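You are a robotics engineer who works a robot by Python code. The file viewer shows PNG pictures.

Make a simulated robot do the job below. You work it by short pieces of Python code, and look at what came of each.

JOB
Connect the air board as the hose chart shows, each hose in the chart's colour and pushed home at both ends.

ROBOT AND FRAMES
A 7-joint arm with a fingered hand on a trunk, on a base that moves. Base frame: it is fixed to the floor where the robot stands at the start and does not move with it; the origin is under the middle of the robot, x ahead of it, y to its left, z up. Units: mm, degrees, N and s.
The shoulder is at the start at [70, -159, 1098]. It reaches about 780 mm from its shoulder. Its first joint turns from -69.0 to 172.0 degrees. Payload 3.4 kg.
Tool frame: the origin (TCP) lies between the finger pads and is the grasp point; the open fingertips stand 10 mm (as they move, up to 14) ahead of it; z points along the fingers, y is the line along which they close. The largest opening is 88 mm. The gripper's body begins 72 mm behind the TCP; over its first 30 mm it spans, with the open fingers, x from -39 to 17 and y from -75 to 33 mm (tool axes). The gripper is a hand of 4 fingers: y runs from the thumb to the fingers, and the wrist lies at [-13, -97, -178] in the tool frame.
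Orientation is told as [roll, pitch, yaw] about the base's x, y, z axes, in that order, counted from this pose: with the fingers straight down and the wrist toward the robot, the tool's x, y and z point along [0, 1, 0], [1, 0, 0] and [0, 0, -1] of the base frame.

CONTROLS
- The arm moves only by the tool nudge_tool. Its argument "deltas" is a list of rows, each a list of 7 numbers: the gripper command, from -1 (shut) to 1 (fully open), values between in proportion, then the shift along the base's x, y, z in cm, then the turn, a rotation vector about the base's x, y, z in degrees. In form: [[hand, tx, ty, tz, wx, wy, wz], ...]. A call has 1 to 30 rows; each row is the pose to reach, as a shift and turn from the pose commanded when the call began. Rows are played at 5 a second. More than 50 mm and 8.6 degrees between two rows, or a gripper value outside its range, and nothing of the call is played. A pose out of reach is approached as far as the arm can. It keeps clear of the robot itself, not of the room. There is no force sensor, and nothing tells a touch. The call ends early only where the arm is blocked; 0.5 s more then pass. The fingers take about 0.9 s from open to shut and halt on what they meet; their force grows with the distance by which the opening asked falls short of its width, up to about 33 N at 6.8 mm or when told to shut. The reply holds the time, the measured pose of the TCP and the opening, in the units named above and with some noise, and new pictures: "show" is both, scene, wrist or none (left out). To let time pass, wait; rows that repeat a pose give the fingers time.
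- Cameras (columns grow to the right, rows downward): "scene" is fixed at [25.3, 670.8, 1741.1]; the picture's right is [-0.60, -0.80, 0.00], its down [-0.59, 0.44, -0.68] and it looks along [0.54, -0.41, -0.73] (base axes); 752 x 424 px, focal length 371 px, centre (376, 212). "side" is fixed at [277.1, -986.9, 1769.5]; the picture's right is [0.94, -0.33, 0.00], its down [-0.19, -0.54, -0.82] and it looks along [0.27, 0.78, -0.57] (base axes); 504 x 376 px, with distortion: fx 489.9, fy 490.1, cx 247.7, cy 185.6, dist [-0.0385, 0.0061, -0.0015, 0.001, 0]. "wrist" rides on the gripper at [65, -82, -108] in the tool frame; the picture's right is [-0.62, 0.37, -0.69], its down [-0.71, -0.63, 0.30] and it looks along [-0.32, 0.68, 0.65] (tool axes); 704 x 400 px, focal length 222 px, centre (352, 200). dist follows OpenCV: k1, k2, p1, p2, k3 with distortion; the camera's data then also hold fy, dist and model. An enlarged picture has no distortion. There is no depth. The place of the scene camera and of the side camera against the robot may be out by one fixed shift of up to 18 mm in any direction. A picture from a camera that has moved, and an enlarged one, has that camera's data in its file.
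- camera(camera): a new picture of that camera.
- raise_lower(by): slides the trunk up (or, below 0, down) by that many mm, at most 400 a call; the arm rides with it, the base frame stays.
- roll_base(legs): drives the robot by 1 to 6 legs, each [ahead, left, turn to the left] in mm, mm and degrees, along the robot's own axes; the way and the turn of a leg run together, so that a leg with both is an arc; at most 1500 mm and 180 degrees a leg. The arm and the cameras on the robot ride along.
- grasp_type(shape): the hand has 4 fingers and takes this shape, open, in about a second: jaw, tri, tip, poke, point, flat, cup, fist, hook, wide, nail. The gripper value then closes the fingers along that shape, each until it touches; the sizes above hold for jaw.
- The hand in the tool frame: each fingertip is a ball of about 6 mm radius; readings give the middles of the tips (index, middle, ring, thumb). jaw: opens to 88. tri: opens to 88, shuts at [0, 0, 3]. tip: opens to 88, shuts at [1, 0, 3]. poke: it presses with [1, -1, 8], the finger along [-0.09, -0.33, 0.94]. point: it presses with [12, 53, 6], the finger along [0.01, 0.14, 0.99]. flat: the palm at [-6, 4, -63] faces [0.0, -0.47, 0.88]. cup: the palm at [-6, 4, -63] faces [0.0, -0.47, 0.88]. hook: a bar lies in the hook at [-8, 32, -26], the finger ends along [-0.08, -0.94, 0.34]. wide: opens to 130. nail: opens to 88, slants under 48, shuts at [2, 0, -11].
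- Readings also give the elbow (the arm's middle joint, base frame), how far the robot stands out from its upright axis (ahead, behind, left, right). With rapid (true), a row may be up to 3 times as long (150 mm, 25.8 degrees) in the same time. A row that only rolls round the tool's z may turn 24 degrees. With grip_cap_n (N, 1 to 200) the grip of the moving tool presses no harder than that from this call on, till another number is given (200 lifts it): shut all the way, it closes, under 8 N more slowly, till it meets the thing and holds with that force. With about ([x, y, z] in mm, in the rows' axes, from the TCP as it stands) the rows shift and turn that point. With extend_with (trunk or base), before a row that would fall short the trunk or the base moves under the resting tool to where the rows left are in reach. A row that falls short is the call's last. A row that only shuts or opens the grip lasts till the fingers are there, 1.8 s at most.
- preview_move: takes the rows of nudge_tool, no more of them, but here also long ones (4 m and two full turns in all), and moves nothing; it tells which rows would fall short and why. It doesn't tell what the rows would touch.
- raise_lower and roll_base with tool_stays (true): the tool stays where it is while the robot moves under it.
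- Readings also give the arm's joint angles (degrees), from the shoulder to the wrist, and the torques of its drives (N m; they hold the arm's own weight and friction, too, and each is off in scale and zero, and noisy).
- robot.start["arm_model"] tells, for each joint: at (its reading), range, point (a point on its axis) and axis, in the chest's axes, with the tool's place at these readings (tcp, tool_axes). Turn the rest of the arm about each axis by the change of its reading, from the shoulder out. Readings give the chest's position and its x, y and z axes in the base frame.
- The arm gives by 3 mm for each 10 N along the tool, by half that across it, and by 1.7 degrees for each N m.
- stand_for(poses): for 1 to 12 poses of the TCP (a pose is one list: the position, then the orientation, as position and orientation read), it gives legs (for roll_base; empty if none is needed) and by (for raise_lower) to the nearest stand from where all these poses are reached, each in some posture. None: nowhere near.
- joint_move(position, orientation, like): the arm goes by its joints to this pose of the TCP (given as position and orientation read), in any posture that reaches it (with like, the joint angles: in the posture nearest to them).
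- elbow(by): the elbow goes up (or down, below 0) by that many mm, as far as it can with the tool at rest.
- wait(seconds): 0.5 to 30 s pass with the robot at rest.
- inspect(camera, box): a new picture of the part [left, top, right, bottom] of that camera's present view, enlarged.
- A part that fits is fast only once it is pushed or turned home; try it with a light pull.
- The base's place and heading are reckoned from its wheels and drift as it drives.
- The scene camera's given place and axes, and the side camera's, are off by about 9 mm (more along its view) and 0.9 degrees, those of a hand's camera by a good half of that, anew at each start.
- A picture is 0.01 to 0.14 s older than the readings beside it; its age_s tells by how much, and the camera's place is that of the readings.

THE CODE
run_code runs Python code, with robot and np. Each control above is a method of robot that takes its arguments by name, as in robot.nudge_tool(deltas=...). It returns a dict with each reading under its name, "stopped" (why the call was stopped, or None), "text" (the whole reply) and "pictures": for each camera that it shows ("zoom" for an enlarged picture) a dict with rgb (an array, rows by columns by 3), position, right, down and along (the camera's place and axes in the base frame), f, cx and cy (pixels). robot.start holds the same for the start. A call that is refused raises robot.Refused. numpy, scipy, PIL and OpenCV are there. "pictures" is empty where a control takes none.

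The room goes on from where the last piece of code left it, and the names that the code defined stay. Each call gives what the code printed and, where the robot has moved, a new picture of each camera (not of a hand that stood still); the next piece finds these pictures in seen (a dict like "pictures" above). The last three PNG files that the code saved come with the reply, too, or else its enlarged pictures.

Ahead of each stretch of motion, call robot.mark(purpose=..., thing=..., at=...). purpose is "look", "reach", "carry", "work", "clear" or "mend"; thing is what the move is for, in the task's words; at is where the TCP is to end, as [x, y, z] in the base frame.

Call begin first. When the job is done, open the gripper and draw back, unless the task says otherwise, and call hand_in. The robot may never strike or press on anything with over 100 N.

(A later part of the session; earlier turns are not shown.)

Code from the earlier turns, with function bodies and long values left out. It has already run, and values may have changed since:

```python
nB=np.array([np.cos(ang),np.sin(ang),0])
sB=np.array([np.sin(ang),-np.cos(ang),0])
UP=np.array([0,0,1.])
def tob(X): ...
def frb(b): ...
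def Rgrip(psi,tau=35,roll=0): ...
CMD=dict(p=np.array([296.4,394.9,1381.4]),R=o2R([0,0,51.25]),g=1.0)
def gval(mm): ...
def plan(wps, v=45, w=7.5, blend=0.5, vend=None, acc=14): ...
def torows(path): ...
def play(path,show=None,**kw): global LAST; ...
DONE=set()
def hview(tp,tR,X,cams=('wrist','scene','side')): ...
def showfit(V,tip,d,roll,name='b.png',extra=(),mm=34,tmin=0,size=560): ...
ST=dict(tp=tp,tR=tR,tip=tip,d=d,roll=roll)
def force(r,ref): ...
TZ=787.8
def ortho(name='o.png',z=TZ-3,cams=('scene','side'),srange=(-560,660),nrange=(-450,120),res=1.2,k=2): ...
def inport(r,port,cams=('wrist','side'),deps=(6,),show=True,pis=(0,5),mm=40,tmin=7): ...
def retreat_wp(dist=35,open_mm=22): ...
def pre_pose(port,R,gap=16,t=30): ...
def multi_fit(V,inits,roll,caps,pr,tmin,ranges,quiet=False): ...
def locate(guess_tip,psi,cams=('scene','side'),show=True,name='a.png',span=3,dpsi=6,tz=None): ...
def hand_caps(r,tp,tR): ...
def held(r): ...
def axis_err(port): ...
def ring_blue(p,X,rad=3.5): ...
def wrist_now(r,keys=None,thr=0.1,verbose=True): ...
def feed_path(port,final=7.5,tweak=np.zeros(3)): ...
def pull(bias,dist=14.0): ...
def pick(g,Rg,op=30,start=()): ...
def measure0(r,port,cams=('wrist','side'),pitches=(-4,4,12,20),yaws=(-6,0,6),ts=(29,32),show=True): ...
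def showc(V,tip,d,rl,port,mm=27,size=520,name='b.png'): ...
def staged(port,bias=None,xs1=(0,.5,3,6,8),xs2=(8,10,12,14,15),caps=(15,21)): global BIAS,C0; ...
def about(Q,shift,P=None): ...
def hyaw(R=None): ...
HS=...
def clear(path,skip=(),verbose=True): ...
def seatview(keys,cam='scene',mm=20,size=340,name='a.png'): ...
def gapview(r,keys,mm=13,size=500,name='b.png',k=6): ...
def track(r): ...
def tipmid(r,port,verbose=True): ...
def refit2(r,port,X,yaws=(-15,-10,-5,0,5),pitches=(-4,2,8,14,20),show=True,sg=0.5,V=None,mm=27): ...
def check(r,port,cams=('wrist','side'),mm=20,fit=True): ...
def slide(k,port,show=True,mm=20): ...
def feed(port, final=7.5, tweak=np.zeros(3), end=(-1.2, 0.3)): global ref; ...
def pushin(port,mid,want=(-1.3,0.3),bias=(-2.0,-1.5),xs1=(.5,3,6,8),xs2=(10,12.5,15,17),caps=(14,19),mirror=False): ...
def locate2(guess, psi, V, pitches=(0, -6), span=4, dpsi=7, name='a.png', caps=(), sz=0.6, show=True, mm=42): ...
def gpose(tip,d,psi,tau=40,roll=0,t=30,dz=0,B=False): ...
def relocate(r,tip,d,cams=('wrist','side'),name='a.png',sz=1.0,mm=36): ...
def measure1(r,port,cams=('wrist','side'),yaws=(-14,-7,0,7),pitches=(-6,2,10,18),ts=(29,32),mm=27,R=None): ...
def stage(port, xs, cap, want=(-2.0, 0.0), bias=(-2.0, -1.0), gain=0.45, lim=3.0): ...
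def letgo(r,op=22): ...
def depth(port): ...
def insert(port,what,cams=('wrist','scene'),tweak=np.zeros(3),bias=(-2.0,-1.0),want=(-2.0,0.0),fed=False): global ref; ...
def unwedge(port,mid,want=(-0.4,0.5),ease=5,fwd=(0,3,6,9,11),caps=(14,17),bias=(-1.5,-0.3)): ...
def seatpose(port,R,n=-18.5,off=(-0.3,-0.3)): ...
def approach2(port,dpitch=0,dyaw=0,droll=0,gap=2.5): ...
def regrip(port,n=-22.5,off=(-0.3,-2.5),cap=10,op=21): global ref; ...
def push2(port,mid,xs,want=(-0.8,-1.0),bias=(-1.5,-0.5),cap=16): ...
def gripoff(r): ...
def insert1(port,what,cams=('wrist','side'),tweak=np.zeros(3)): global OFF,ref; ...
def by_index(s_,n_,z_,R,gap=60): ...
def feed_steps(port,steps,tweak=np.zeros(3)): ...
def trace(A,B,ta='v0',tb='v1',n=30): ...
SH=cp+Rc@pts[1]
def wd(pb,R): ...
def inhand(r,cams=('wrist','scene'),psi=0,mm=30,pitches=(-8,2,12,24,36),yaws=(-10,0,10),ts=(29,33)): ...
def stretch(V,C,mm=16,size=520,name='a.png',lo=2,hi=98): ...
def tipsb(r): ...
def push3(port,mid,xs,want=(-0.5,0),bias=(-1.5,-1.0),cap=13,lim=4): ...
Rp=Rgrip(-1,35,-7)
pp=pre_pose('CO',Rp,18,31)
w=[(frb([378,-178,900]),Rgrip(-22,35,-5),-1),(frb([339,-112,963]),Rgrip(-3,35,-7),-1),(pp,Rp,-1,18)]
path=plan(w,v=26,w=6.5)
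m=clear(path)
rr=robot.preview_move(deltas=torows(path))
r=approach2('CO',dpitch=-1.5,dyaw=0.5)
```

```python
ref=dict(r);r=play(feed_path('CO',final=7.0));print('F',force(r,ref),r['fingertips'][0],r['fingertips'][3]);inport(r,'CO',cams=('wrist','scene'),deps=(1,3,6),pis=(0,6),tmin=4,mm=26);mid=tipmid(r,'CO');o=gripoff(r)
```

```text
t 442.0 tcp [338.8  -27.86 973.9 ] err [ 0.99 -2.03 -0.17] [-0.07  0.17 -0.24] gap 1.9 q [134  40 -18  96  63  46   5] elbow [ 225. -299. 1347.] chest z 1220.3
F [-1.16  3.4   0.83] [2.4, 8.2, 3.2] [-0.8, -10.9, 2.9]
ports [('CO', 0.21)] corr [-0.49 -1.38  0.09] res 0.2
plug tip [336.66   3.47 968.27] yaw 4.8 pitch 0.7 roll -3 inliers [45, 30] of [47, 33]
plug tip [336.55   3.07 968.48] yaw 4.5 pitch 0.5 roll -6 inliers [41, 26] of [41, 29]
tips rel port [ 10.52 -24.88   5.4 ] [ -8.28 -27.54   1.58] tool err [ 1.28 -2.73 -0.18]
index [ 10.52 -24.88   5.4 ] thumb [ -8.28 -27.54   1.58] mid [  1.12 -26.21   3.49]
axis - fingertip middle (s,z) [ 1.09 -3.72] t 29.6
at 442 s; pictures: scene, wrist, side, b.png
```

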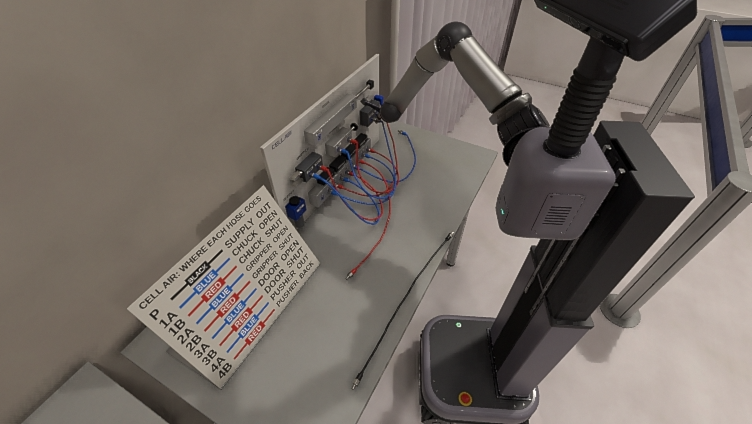

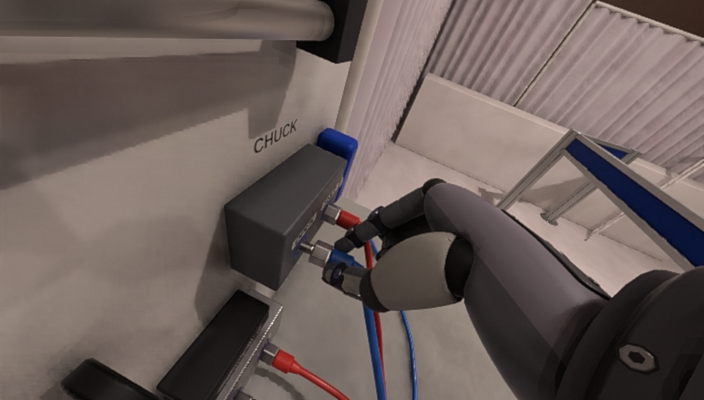

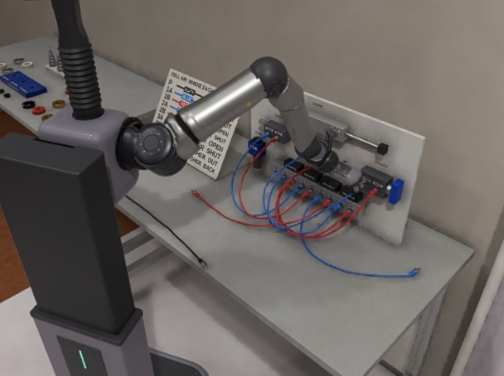

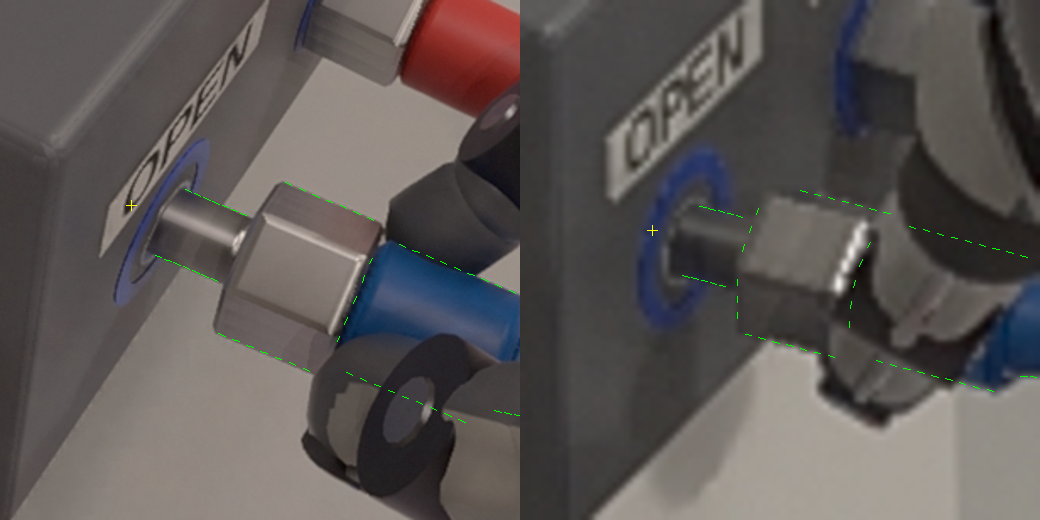

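```python
c=CMD['p'].copy()
r=play([(c-1.6*sB-1.0*UP+0.3*nB,CMD['R'],-1),(c-2.4*sB-1.6*UP+2*nB,CMD['R'],-1),(c-2.7*sB-2.0*UP+4*nB,CMD['R'],-1)],grip_cap_n=10)
print('F',force(r,ref),r['fingertips'][0],r['fingertips'][3]);inport(r,'CO',cams=('wrist','scene'),deps=(3,6),pis=(0,5),tmin=5,mm=26);mid=tipmid(r,'CO');o=gripoff(r)
```

```text
t 443.2 tcp [337.7  -24.65 971.4 ] err [ 2.59 -2.82 -0.67] [-0.07  0.17 -0.24] gap 1.9 q [133  40 -17  95  64  46   5] elbow [ 223. -298. 1341.] chest z 1218.6
F [-0.59  8.32 -1.77] [1.6, 9.1, 4.3] [-0.8, -10.9, 2.9]
ports [('CO', 0.19)] corr [-0.01 -0.56  0.26] res 0.1
plug tip [336.19   6.54 968.81] yaw 1.1 pitch 4.6 roll -3 inliers [43, 23] of [46, 30]
plug tip [335.82   4.54 969.23] yaw 1.3 pitch 5.1 roll -9 inliers [37, 28] of [41, 32]
tips rel port [ 10.28 -21.61   1.62] [ -9.58 -24.18  -0.98] tool err [ 2.68 -3.38 -0.72]
index [ 10.27 -21.61   1.61] thumb [ -9.59 -24.18  -0.99] mid [  0.34 -22.9    0.31]
axis - fingertip middle (s,z) [-0.5  -2.02] t 29.4
at 443 s; pictures: scene, wrist, side, b.png
```

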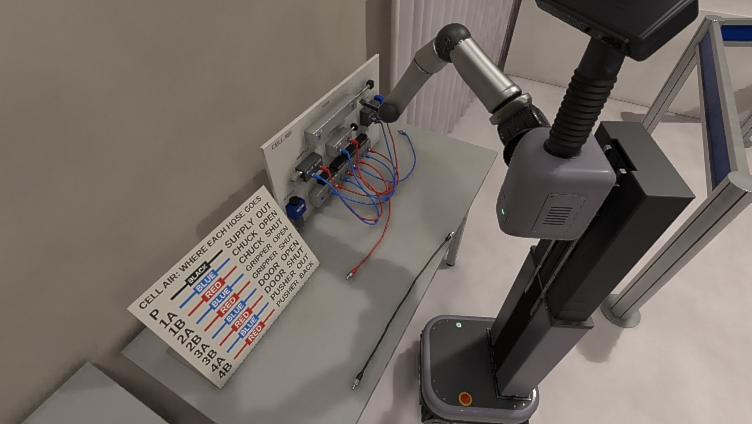

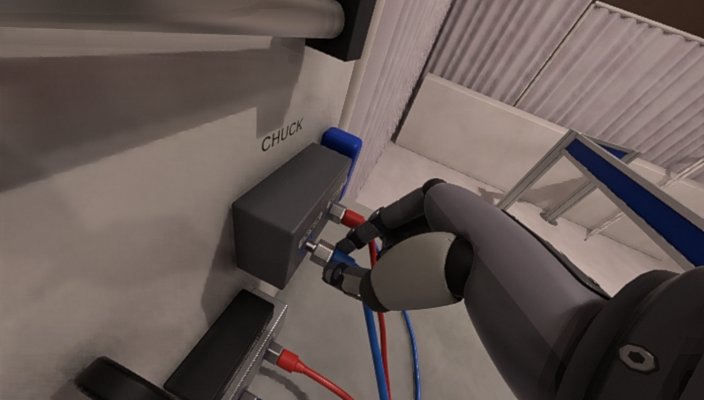

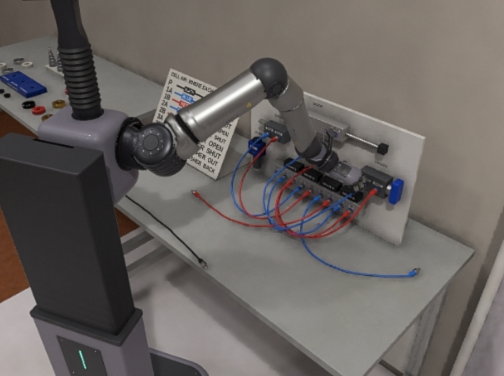

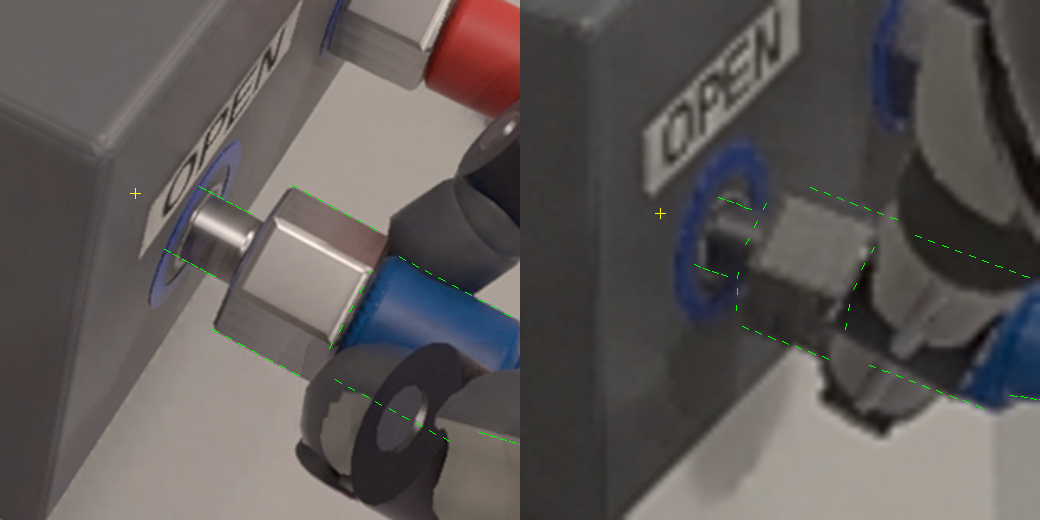

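```python
r=regrip('CO',n=-27.5,off=(-0.3,-2.8));inport(r,'CO',cams=('wrist','scene'),deps=(3,5),pis=(3,8),tmin=4,mm=28);mid=tipmid(r,'CO');o=gripoff(r)
```

```text
t 444.5 tcp [338.49 -28.71 966.8 ] err [ 1.33  0.78 -0.55] [-0.03  0.08 -0.23] gap 21.6 q [133  40 -17  96  62  46   7] elbow [ 227. -299. 1344.] chest z 1218.6
ports [('CO', 0.22)] corr [ 0.41 -0.22  0.35] res 0.2
plug tip [336.17   5.89 968.9 ] yaw 0.6 pitch 5.3 roll -6 inliers [65, 30] of [65, 32]
plug tip [335.92   5.89 969.26] yaw 0.9 pitch 5.8 roll -8 inliers [63, 30] of [64, 33]
tips rel port [ 18.99 -25.94  -2.97] [-16.86 -26.57  -6.45] tool err [ 0.66  0.86 -0.38]
index [ 18.99 -25.94  -2.97] thumb [-16.86 -26.57  -6.45] mid [  1.07 -26.25  -4.71]
axis - fingertip middle (s,z) [-1.48  2.47] t 32.5
at 445 s; pictures: scene, wrist, side, b.png
```

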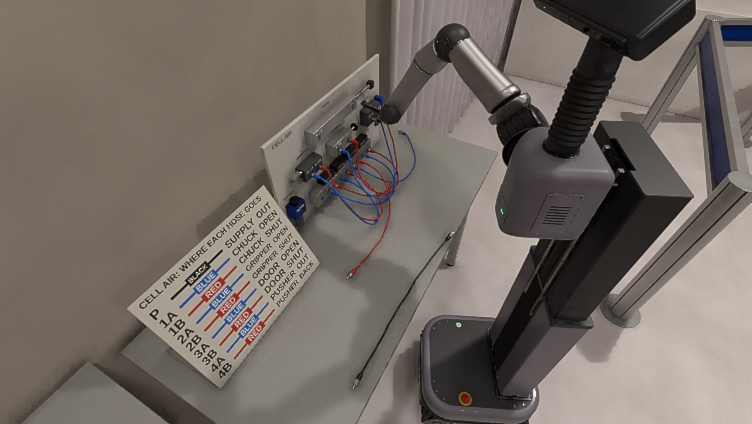

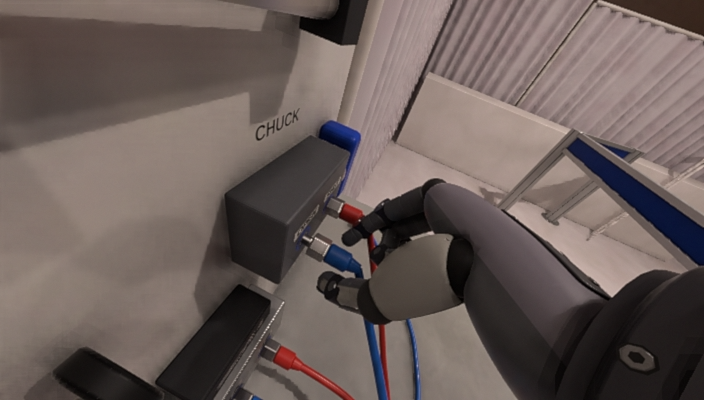

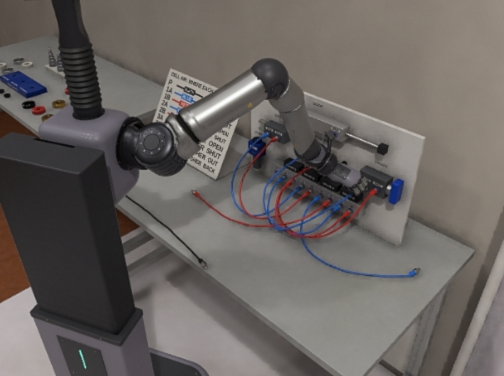

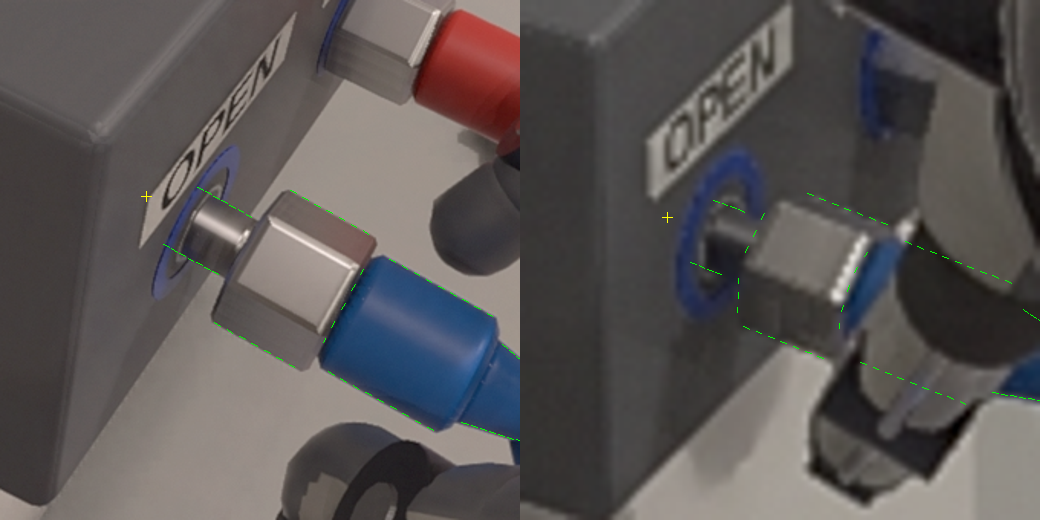

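```python
robot.mark(purpose='work',thing='push blue plug home in CHUCK OPEN',at=[float(x) for x in CMD['p']+12*nB])
c=CMD['p']+1.2*UP-0.3*sB
r=play([(c,CMD['R'],gval(14)),(c,CMD['R'],-1),(c,CMD['R'],-1)],grip_cap_n=11);print(force(r,ref),r['fingertips'][0],r['fingertips'][3]);mid=tipmid(r,'CO')
r,mid=push3('CO',mid,(0.5,3,5.5,8),want=(-0.4,-1.0),bias=(-2.5,-0.8),cap=14);inport(r,'CO',cams=('wrist','scene'),deps=(6,9),pis=(0,4),tmin=7,mm=26);o=gripoff(r);clear([(np.array(r['position']),CMD['R'],-1)])
```

```text
t 446.7 tcp [336.75 -28.19 967.6 ] err [-0.11  1.3  -0.95] [ 0.01 -0.01 -0.22] gap 11.5 q [133  40 -18  96  62  46   7] elbow [ 225. -300. 1342.] chest z 1218.6
[-0.02 -0.34  1.03] [0.6, 8.7, 3.2] [-0.7, -12.1, 2.2]
index [  9.21 -27.41  -1.32] thumb [-11.47 -28.86  -3.72] mid [ -1.13 -28.13  -2.52]
t 447.9 tcp [337.5  -26.66 970.1 ] err [ 1.24 -5.17  0.46] [-0.03  0.08 -0.43] gap 9.8 q [133  40 -17  95  63  46   5] elbow [ 223. -298. 1345.] chest z 1220.5
F [-1.44  7.46  0.61] [0.6, 8.7, 3.2] [-1.5, -10.3, 2.1]
index [  9.59 -25.3    1.01] thumb [ -9.27 -27.44  -1.54] mid [  0.16 -26.37  -0.27]
ports [('CO', 0.19)] corr [-0.5  -0.37 -0.04] res 0.2
plug tip [335.47   7.01 969.48] yaw 3.1 pitch 3.6 roll 49 inliers [44, 21] of [46, 23]
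plug tip [336.39   6.22 968.32] yaw 1.1 pitch 1.1 roll -6 inliers [44, 18] of [45, 27]
tips rel port [  9.54 -25.29   0.99] [ -9.32 -27.42  -1.57] tool err [ 1.25 -5.95  0.75]
axis - fingertip middle (s,z) [ 0.28 -0.47] t 33.4
clear [('plugCS', (np.float64(15.4), 'kn2', 0)), ('door', (np.float64(18.6), 'cam', 0)), ('chuck', (np.float64(29.9), 'ix', 0)), ('board', (np.float64(54.6), 'cam', 0))]
at 448 s; pictures: scene, wrist, side, b.png
```

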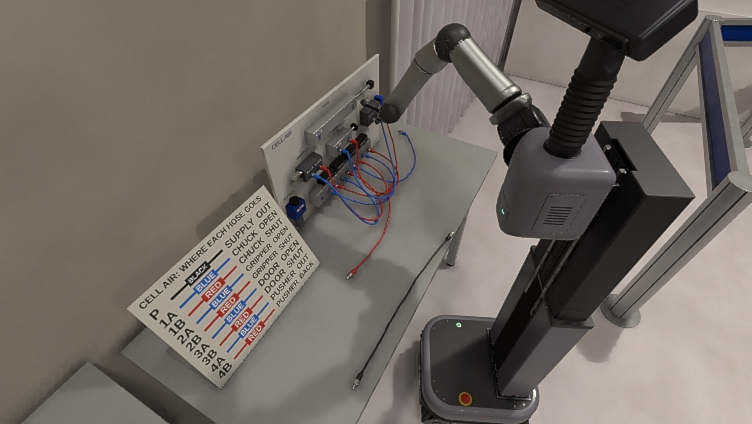

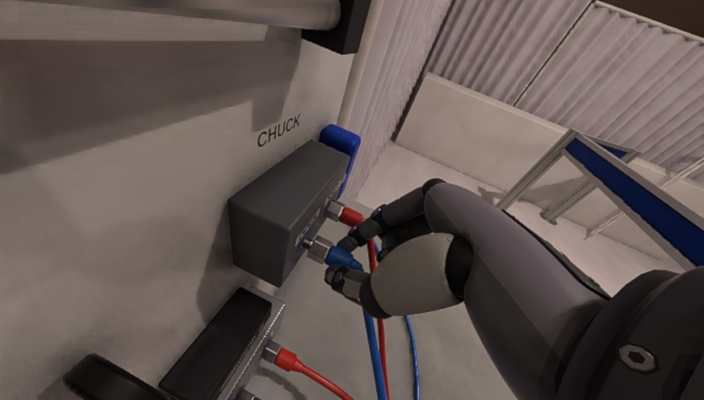

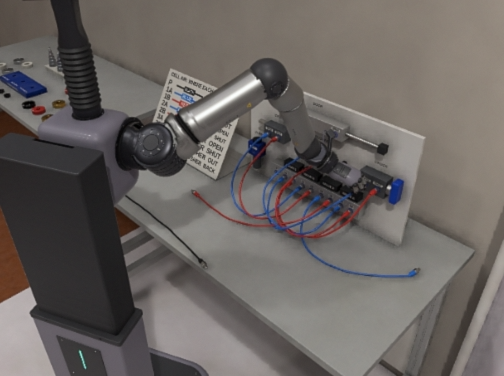

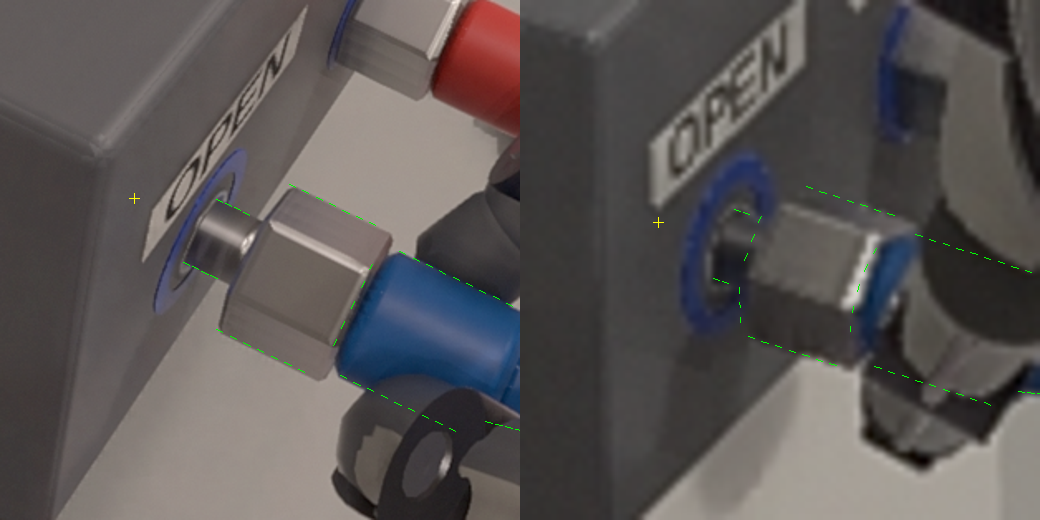

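```python
r,mid=push3('CO',mid,(2,5,8,10.5,12.5),want=(-0.2,-0.6),bias=(-2.0,-0.6),cap=16);gapview(r,['CO','CS'],mm=11,size=600);clear([(np.array(r['position']),CMD['R'],-1)])
```

```text
t 449.2 tcp [336.94 -18.48 969.4 ] err [ 2.71 -9.49  0.59] [-0.2   0.22 -0.76] gap 9.2 q [131  40 -16  92  65  46   3] elbow [ 221. -294. 1336.] chest z 1220.0
F [-1.03 17.02 -2.08] [0.6, 8.7, 3.2] [-2.8, -10.9, 1.8]
index [  8.79 -17.68   0.26] thumb [-10.63 -20.97  -2.84] mid [ -0.92 -19.33  -1.29]
clear [('door', (np.float64(10.4), 'cam', 0)), ('plugCS', (np.float64(14.7), 'kn2', 0)), ('chuck', (np.float64(21.7), 'ix', 0)), ('board', (np.float64(46.4), 'cam', 0))]
at 449 s; pictures: scene, wrist, side, b.png
```

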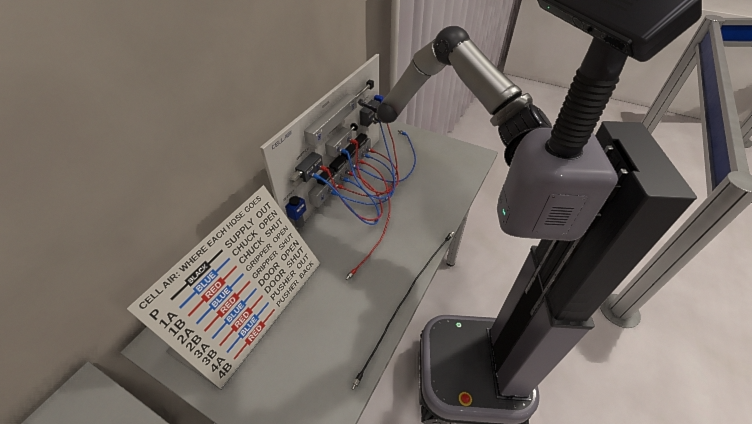

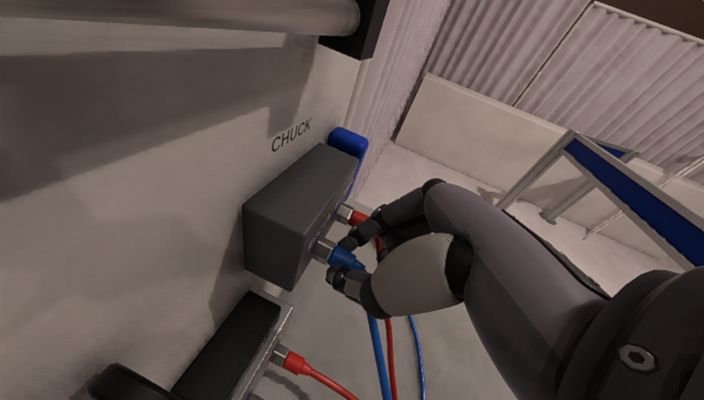

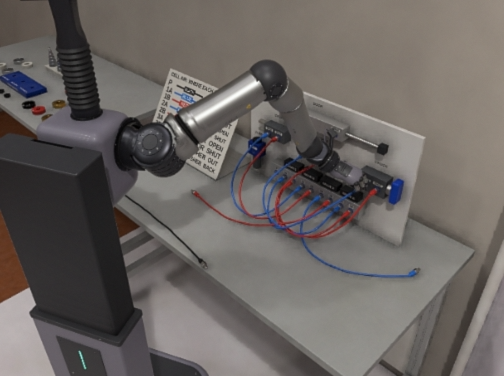

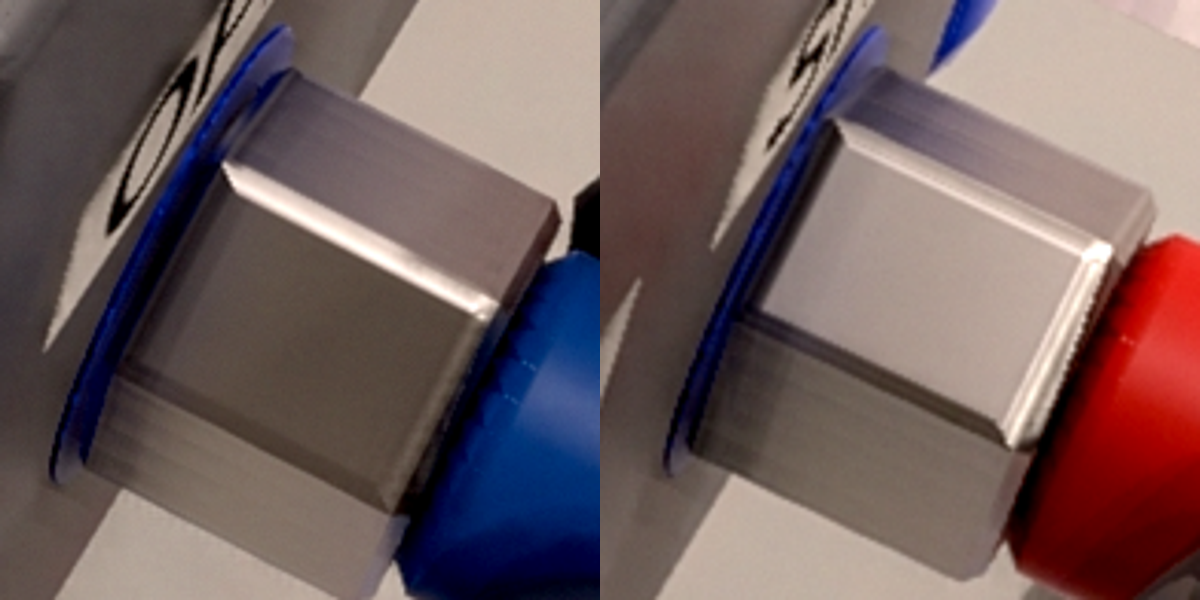

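```python
c=CMD['p'].copy()
r=play([(c+0.8*UP+1.2*nB,CMD['R'],-1),(c+1.3*UP+2.4*nB,CMD['R'],-1)],grip_cap_n=18);print('F',force(r,ref),r['fingertips'][0],r['fingertips'][3]);mid=tipmid(r,'CO');gapview(r,['CO','CS'],mm=11,size=500,name='a.png')
robot.mark(purpose='clear',thing='blue plug in CHUCK OPEN',at=[float(x) for x in retreat_wp(45,22)[0]])
r=letgo(r,20);DONE.add('CO');gapview(r,['CO','CS'],mm=11,size=500);ortho(srange=(-300,660),res=1.0)
```

```text
t 449.9 tcp [336.71 -16.92 970.8 ] err [  2.48 -10.33   0.69] [-0.16  0.35 -0.77] gap 10.1 q [130  40 -15  91  66  46   2] elbow [ 221. -293. 1338.] chest z 1220.0
F [-0.89 18.26 -1.25] [0.6, 8.7, 3.2] [-3.0, -10.6, 1.9]
index [  8.63 -15.07   0.8 ] thumb [-10.48 -18.46  -2.42] mid [ -0.92 -16.76  -0.81]
t 450.9 tcp [336.04 -17.15 971.3 ] err [-0.79  0.29  0.47] [ 0.01 -0.01 -0.32] gap 18.1 q [132  40 -16  93  64  46   4] elbow [ 220. -297. 1340.] chest z 1219.1
at 451 s; pictures: scene, wrist, side, a.png, b.png, o.png
```

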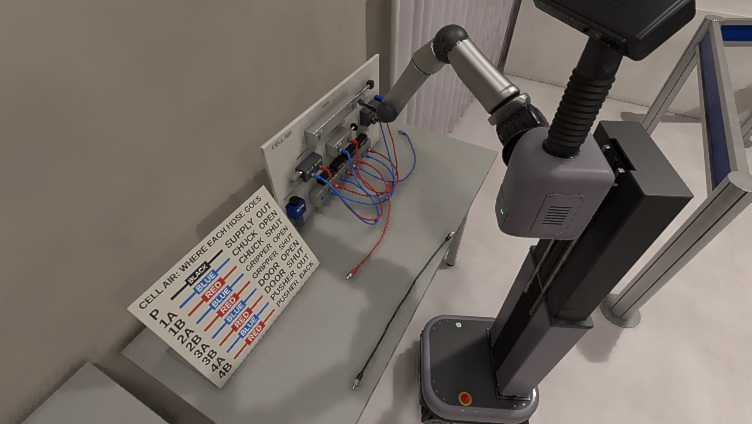

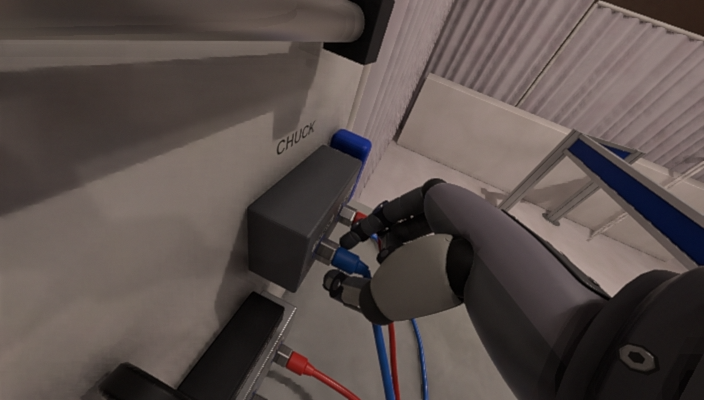

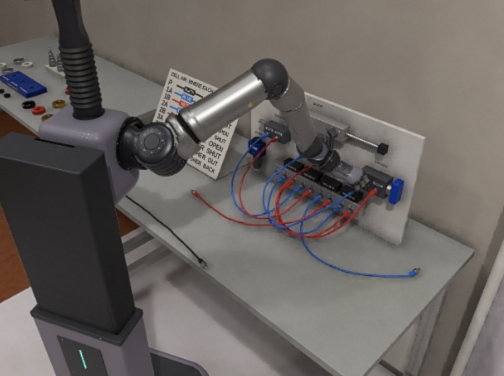

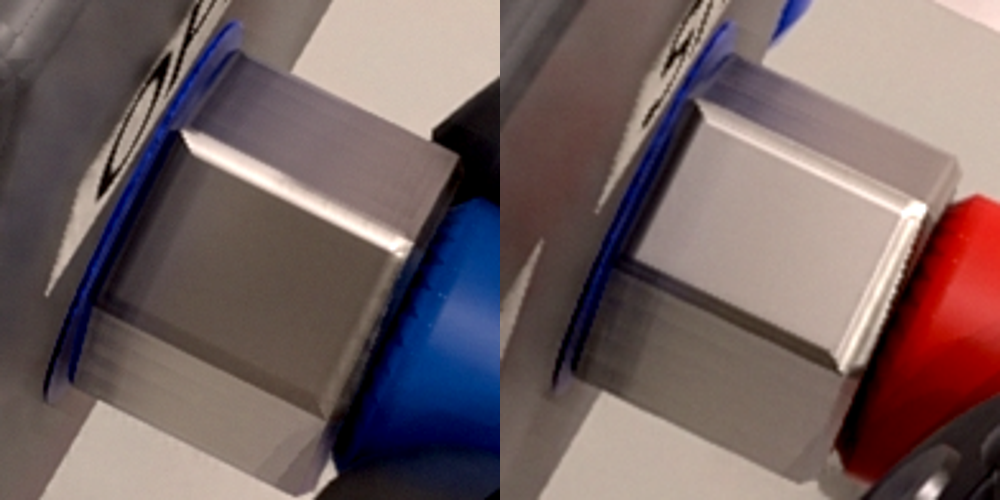

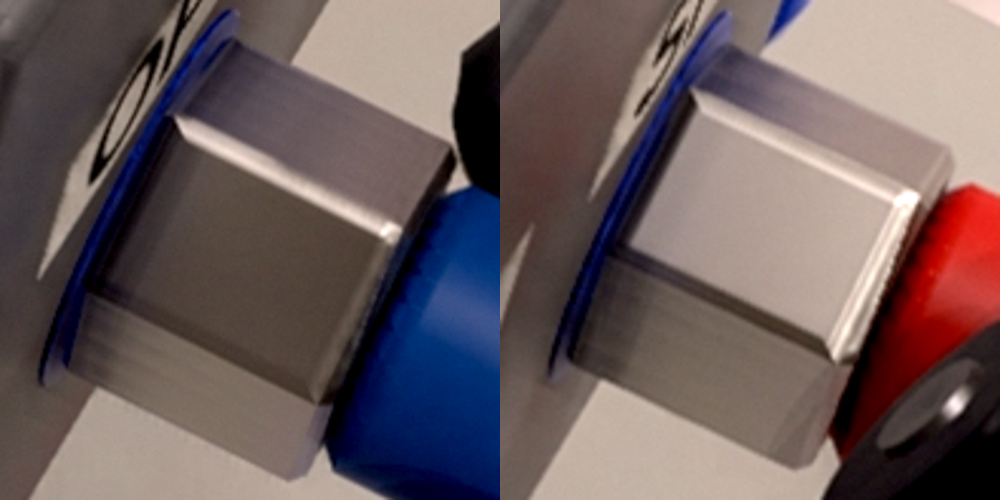

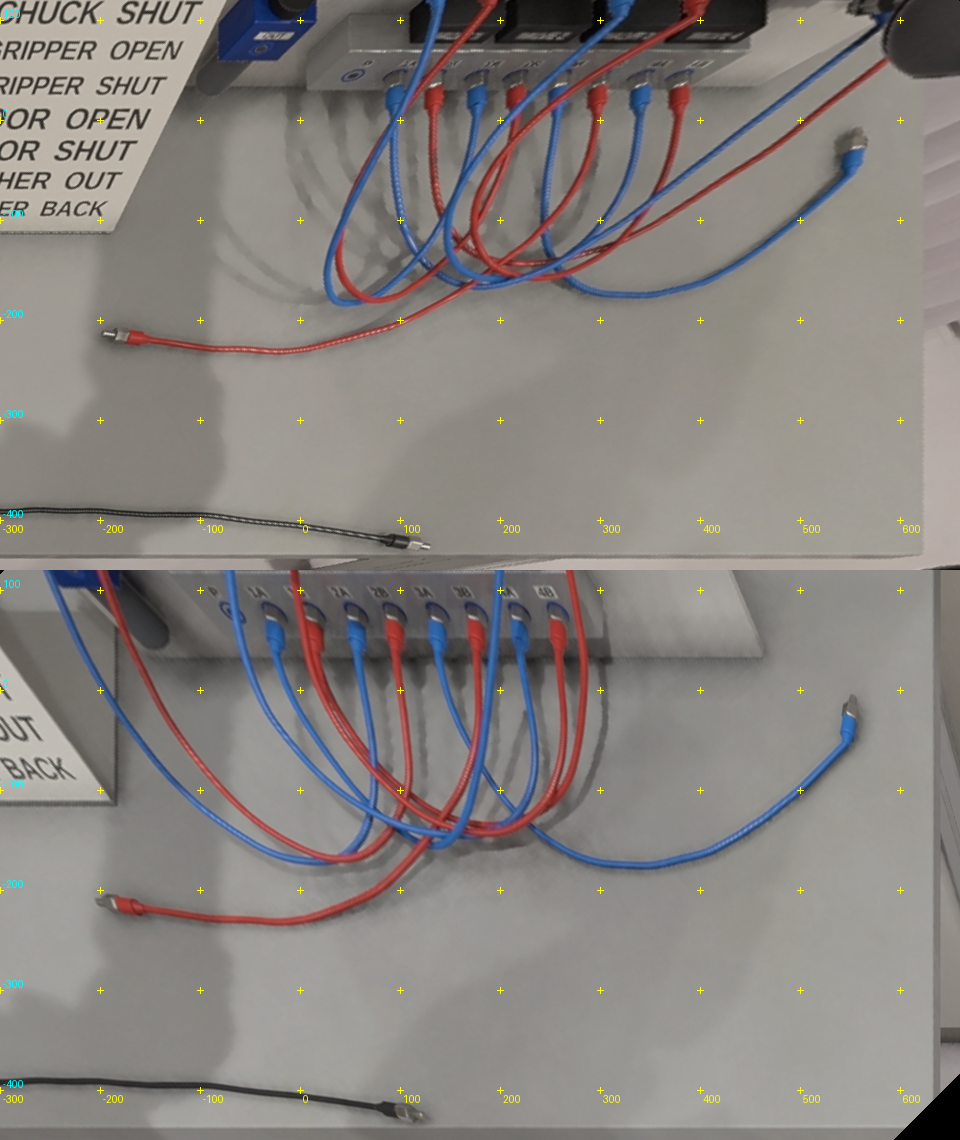

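```python
tipB,dB=locate(frb([553,-7,TZ]),-6,span=4,dpsi=8)
psiB=np.degrees(np.arctan2(-(dB@sB),dB@nB));print(psiB)
g,Rg=gpose(tipB,dB,psiB,35,-2.5,32.5,-0.5)
st=[retreat_wp(50,20),(frb([440,-110,985]),Rgrip(psiB/2,35,-5),gval(22),45),(g+70*UP-28*nB-6*sB,Rg,gval(24),45),(g+30*UP-4*nB,Rg,gval(24),30)]
path=plan(st+[(g+12*UP,Rg,gval(24),20),(g-0.5*UP,Rg,gval(24),10)]);clear(path[2:]);print(tob(g));rr=robot.preview_move(deltas=torows(path));print(len(path),rr['text'])
for p,R,_ in path: print(np.round(tob(p),1),'cam',np.round(tob(p+R@HS[0][1])),round(clear([(p,R,0)],verbose=False),1))
```

```text
plug tip [554.1   -9.27 787.24] yaw -9.6 pitch 0.2 roll 58 inliers [61, 56] of [69, 63]
plug tip [554.15  -9.01 787.22] yaw -9.6 pitch 0.1 roll 59 inliers [62, 51] of [72, 62]
-9.636943771273977
clear [('table', (np.float64(9.3), 'kn5', 12)), ('chuck', (np.float64(23.7), 'cam', 11)), ('plugCO', (np.float64(39.6), 'kn1', 0)), ('door', (np.float64(42.3), 'cam', 0))]
[549.14 -43.97 788.55]
15 would fall short: row 15 (row 15: the arm is stretched; short by 5.0 mm and 0.0 degrees; the last pose is in reach with the trunk moved by -100.0 mm; with extend_with the robot looks for a place from which the rows are in reach)
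fingertips at the last pose, as now bent (base frame): [[1050.0, -219.0, 786.0], [1011.0, -212.0, 824.0], [996.0, -215.0, 820.0], [1039.0, -192.0, 784.0]]
[336.8 -21.5 975.5] cam [ 224.  -30. 1108.] 8.5
[336.8 -31.8 987.2] cam [ 224.  -41. 1119.] 23.8
[341.7 -45.5 998.5] cam [ 229.  -54. 1131.] 39.6
[ 360.2  -62.4 1001.4] cam [ 248.  -70. 1134.] 51.4
[392.3 -82.4 995.7] cam [ 281.  -89. 1130.] 61.9
[426.5 -96.8 982.3] cam [ 317. -101. 1118.] 66.9
[ 457.3 -100.4  960.4] cam [ 349. -103. 1097.] 70.3
[484.6 -93.6 930.3] cam [ 378.  -94. 1068.] 77.2
[511.  -83.8 898. ] cam [ 406.  -82. 1037.] 58.6
[534.9 -73.6 866.5] cam [ 431.  -70. 1007.] 46.3
[546.  -60.6 839.6] cam [443. -57. 980.] 39.8
[548.9 -48.1 816.4] cam [446. -44. 957.] 27.6
[549.1 -44.2 799.4] cam [446. -40. 940.] 20.7
[549.1 -44.  791.1] cam [446. -40. 932.] 12.4
[549.1 -44.  788.1] cam [446. -40. 928.] 9.3
at 451 s; pictures: scene, wrist, side, a.png
```

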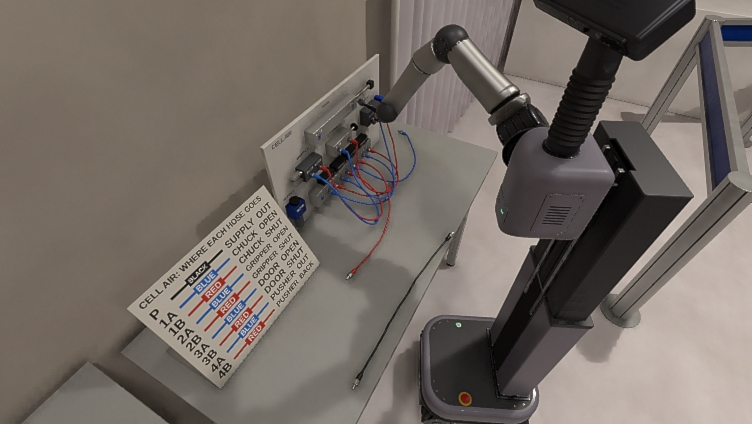

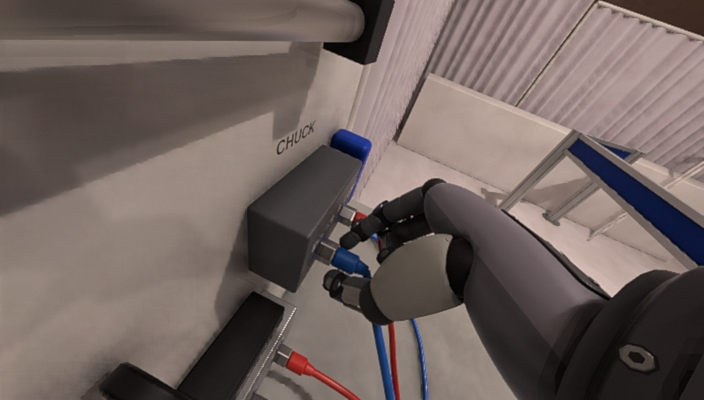

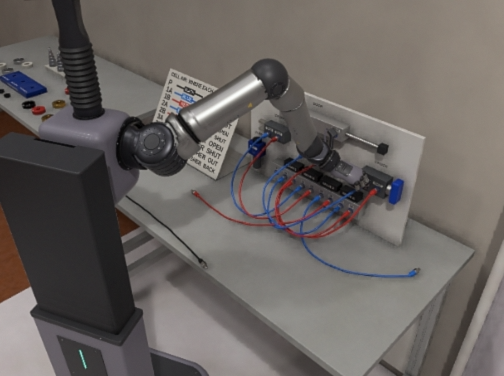

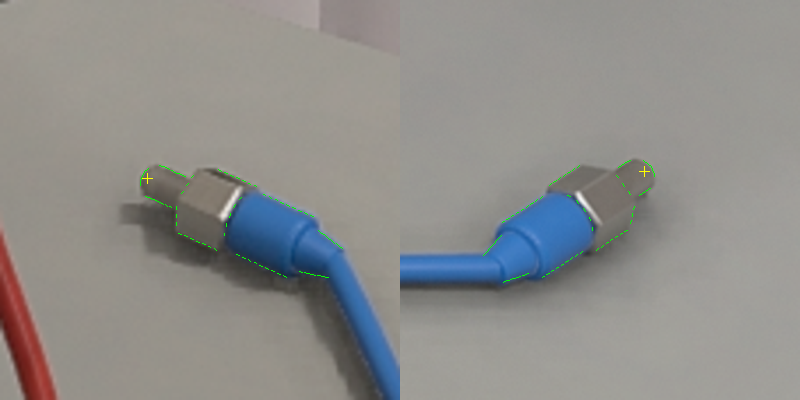

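```python
robot.mark(purpose='reach',thing='blue hose from 3A, free plug',at=[float(x) for x in g])
st=[retreat_wp(50,20),(frb([440,-105,985]),Rgrip(psiB/2,35,-5),gval(22),45),(g+100*UP-12*nB,Rg,gval(24),45)]
path=plan(st);clear(path[2:]+[(path[-1][0]-60*UP,Rg,0)]);r=play(path)
z0=r['chest position'][2];r=robot.raise_lower(by=-60);print(r['text']);LAST=r
CMD['p']=CMD['p']-60*UP;print(tob(r['position'])-tob(CMD['p']),r['chest position'][2]-z0)
```

```text
clear [('chuck', (np.float64(35.5), 'cam', 9)), ('plugCO', (np.float64(38.5), 'kn1', 0)), ('door', (np.float64(41.0), 'cam', 0)), ('plugCS', (np.float64(42.2), 'kn2', 0))]
t 453.9 tcp [550.24 -56.2  889.3 ] err [ 1.1  -0.23  0.75] [-0.06  0.19 -0.01] gap 22.0 q [112  68 -10  60  61  27  -6] elbow [ 321. -325. 1232.] chest z 1219.7
clock: 455.1
position: [1033.6, -212.1, 829.9]
orientation: [34.8, -2.5, -73.5]
finger_gap: 22.0
shape: tip
fingertips: [[0.5, 17.9, 3.1], [-6.8, -3.1, -40.5], [-22.0, -5.7, -47.5], [-0.3, -18.6, 3.1]]
joint angles: [111.7, 67.6, -9.2, 59.8, 60.9, 26.9, -6.0]
joint torques: [4.65, -5.06, 1.02, -3.47, -0.17, 0.31, 0.04]
elbow: [691.1, -124.6, 1173.1]
trunk travel left (down, up): [-783.0, 57.0]
robot x, y, heading: [251.0, 4.2, 51.3]
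stands out: [388.0, 255.0, 260.0, 771.0]
chest position: [254.4, -0.2, 1161.0]
chest axes: [[0.6266, 0.7794, -0.0001], [-0.7794, 0.6266, 0.0022], [0.0018, -0.0013, 1.0]]
[ 0.92 -0.37  1.35] -58.700000000000045
at 455 s; pictures: scene, wrist, side
```

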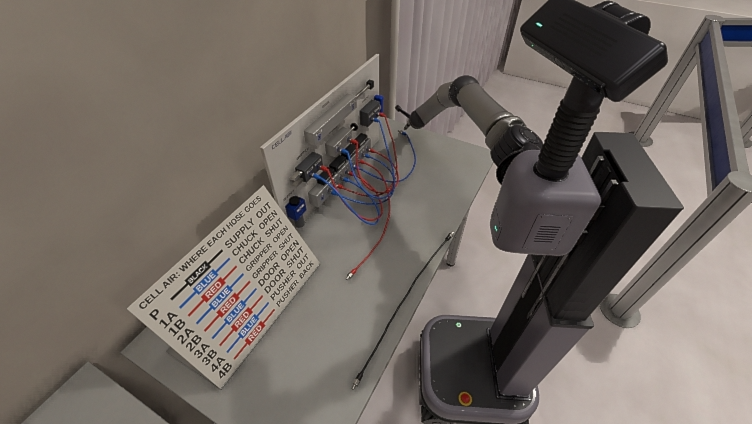

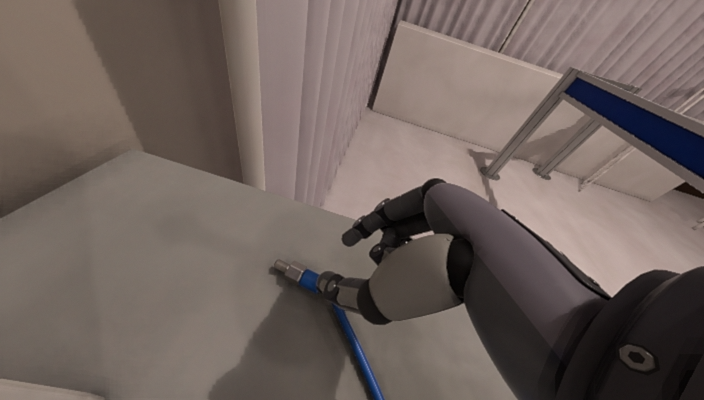

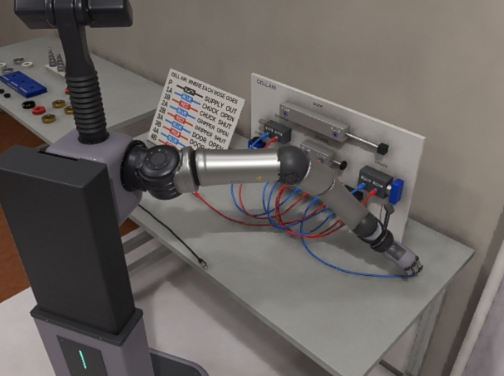

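```python
SH=SH.copy();SH[2]=r['chest position'][2]
def wloc(r,tip0,d0,name='a.png'):
    tp,tR=wrist_now(r,verbose=False);V=hview(tp,tR,tip0-22*d0,('wrist',));caps=hand_caps(r,tp,tR);z0=(tip0-26*d0)[2]
    pr=lambda t,d:np.array([((t-26*d)[2]-z0)/0.15,d[2]/0.012]);lat=np.cross(d0,UP)
    tip,d,rl=multi_fit(V,[(tip0+a*lat+b*d0,d0) for a in(-2,0,2) for b in(-2,0,2)],None,caps,pr,0,(1.8,1.0,.6))
    print('wrist - fixed cams',tob(tip)-tob(tip0),'tool est - cmd',tob(tp)-tob(CMD['p']));showfit(V,tip,d,rl,name,size=400,mm=40);return tip,d
t2,d2=wloc(r,tipB,dB)
path=plan([(g+12*UP,Rg,gval(24),20),(g-0.5*UP,Rg,gval(24),10)]);rr=robot.preview_move(deltas=torows(path));print(rr['text'])
```

```text
plug tip [552.85  -8.35 786.46] yaw -10.3 pitch -1.6 roll 60 inliers [59] of [61]
plug tip [552.9   -8.32 786.37] yaw -10.3 pitch -1.8 roll 1 inliers [59] of [61]
wrist - fixed cams [-1.25  0.92 -0.78] tool est - cmd [0.28 0.38 0.59]
every row is in reach
fingertips at the last pose, as now bent (base frame): [[1051.0, -224.0, 789.0], [1016.0, -211.0, 819.0], [1000.0, -212.0, 817.0], [1041.0, -189.0, 787.0]]
at 455 s; pictures: scene, wrist, side, a.png
```

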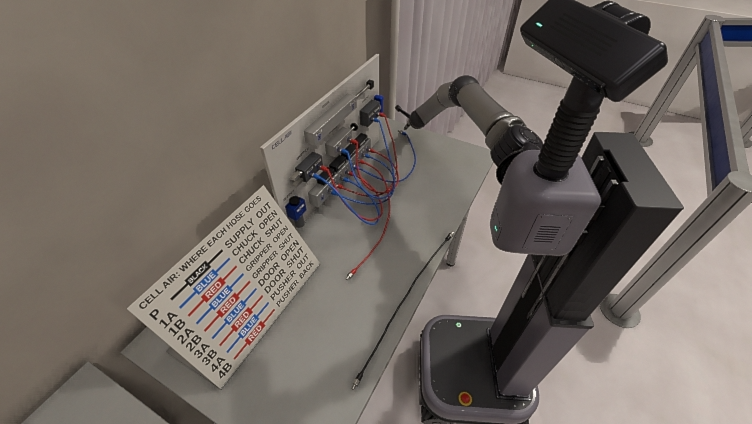

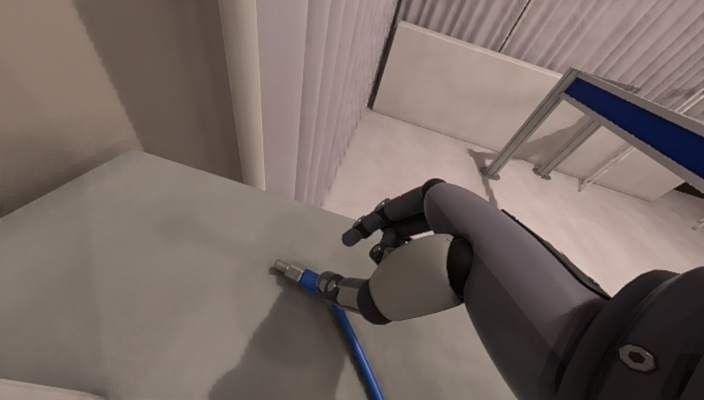

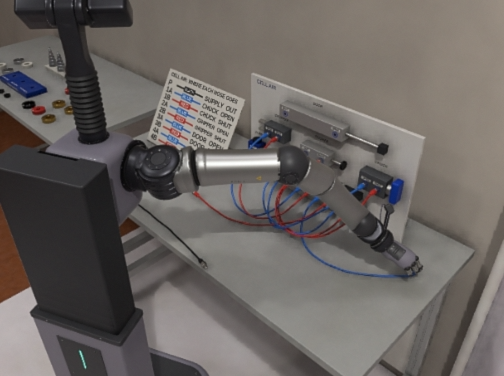

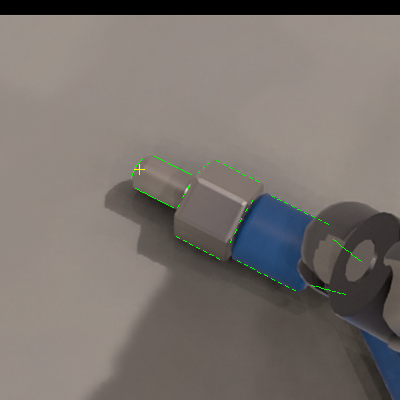

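```python
g2=g-0.8*sB+0.2*nB-1.2*UP
r,ok=pick(g2,Rg,op=24);tipsb(r)
if ok:
    robot.mark(purpose='carry',thing='blue hose to DOOR OPEN',at=[float(x) for x in pre_pose('DO',Rgrip(0,34,-7),18,32)])
    c=CMD['p'].copy();r=play(plan([(c+14*UP-2*nB,CMD['R'],-1,10),(c+34*UP-16*nB-4*sB,CMD['R'],-1,14)]));print(r['fingertips'][0],r['fingertips'][3],held(r))
    tip,d=inhand(r,cams=('wrist','side'),psi=psiB)
```

```text
t 456.8 tcp [549.61 -44.31 789.5 ] err [ 1.27 -0.54  2.65] [ 0.18 -0.26  0.11] gap 23.7 q [85 62  5 46 74 21 -8] elbow [ 299. -313. 1119.] chest z 1160.7
t 458.1 tcp [548.76 -43.78 788.1 ] err [ 0.42 -0.01  1.25] [ 0.31 -0.33  0.22] gap 9.9 q [85 62  5 46 74 21 -8] elbow [ 299. -312. 1125.] chest z 1160.6
[[0.9, 8.2, 3.0], [-7.4, -3.7, -41.6], [-21.2, -6.0, -47.8], [3.2, -13.0, 1.9]]
index [557.32 -42.7  786.51] thumb [536.54 -37.99 787.88]
t 460.4 tcp [545.38 -58.83 823.9 ] err [1.04 0.94 3.05] [ 0.  -0.  -0.1] gap 8.1 q [112  68  -9  62  58  28  -3] elbow [ 320. -330. 1170.] chest z 1160.8
[1.8, 9.2, 4.0] [1.9, -13.4, 2.6] True
ports [] corr [0. 0. 0.] res -1.0
plug tip [547.72 -22.84 820.26] yaw -8.6 pitch -3.6 roll 2 inliers [66, 0] of [68, 0]
plug tip [547.87 -23.94 819.85] yaw -9.0 pitch -4.0 roll 0 inliers [63, 0] of [64, 0]
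axis - tip middle lat,z -0.5 0.8 t 33.0
at 460 s; pictures: scene, wrist, side, a.png
```

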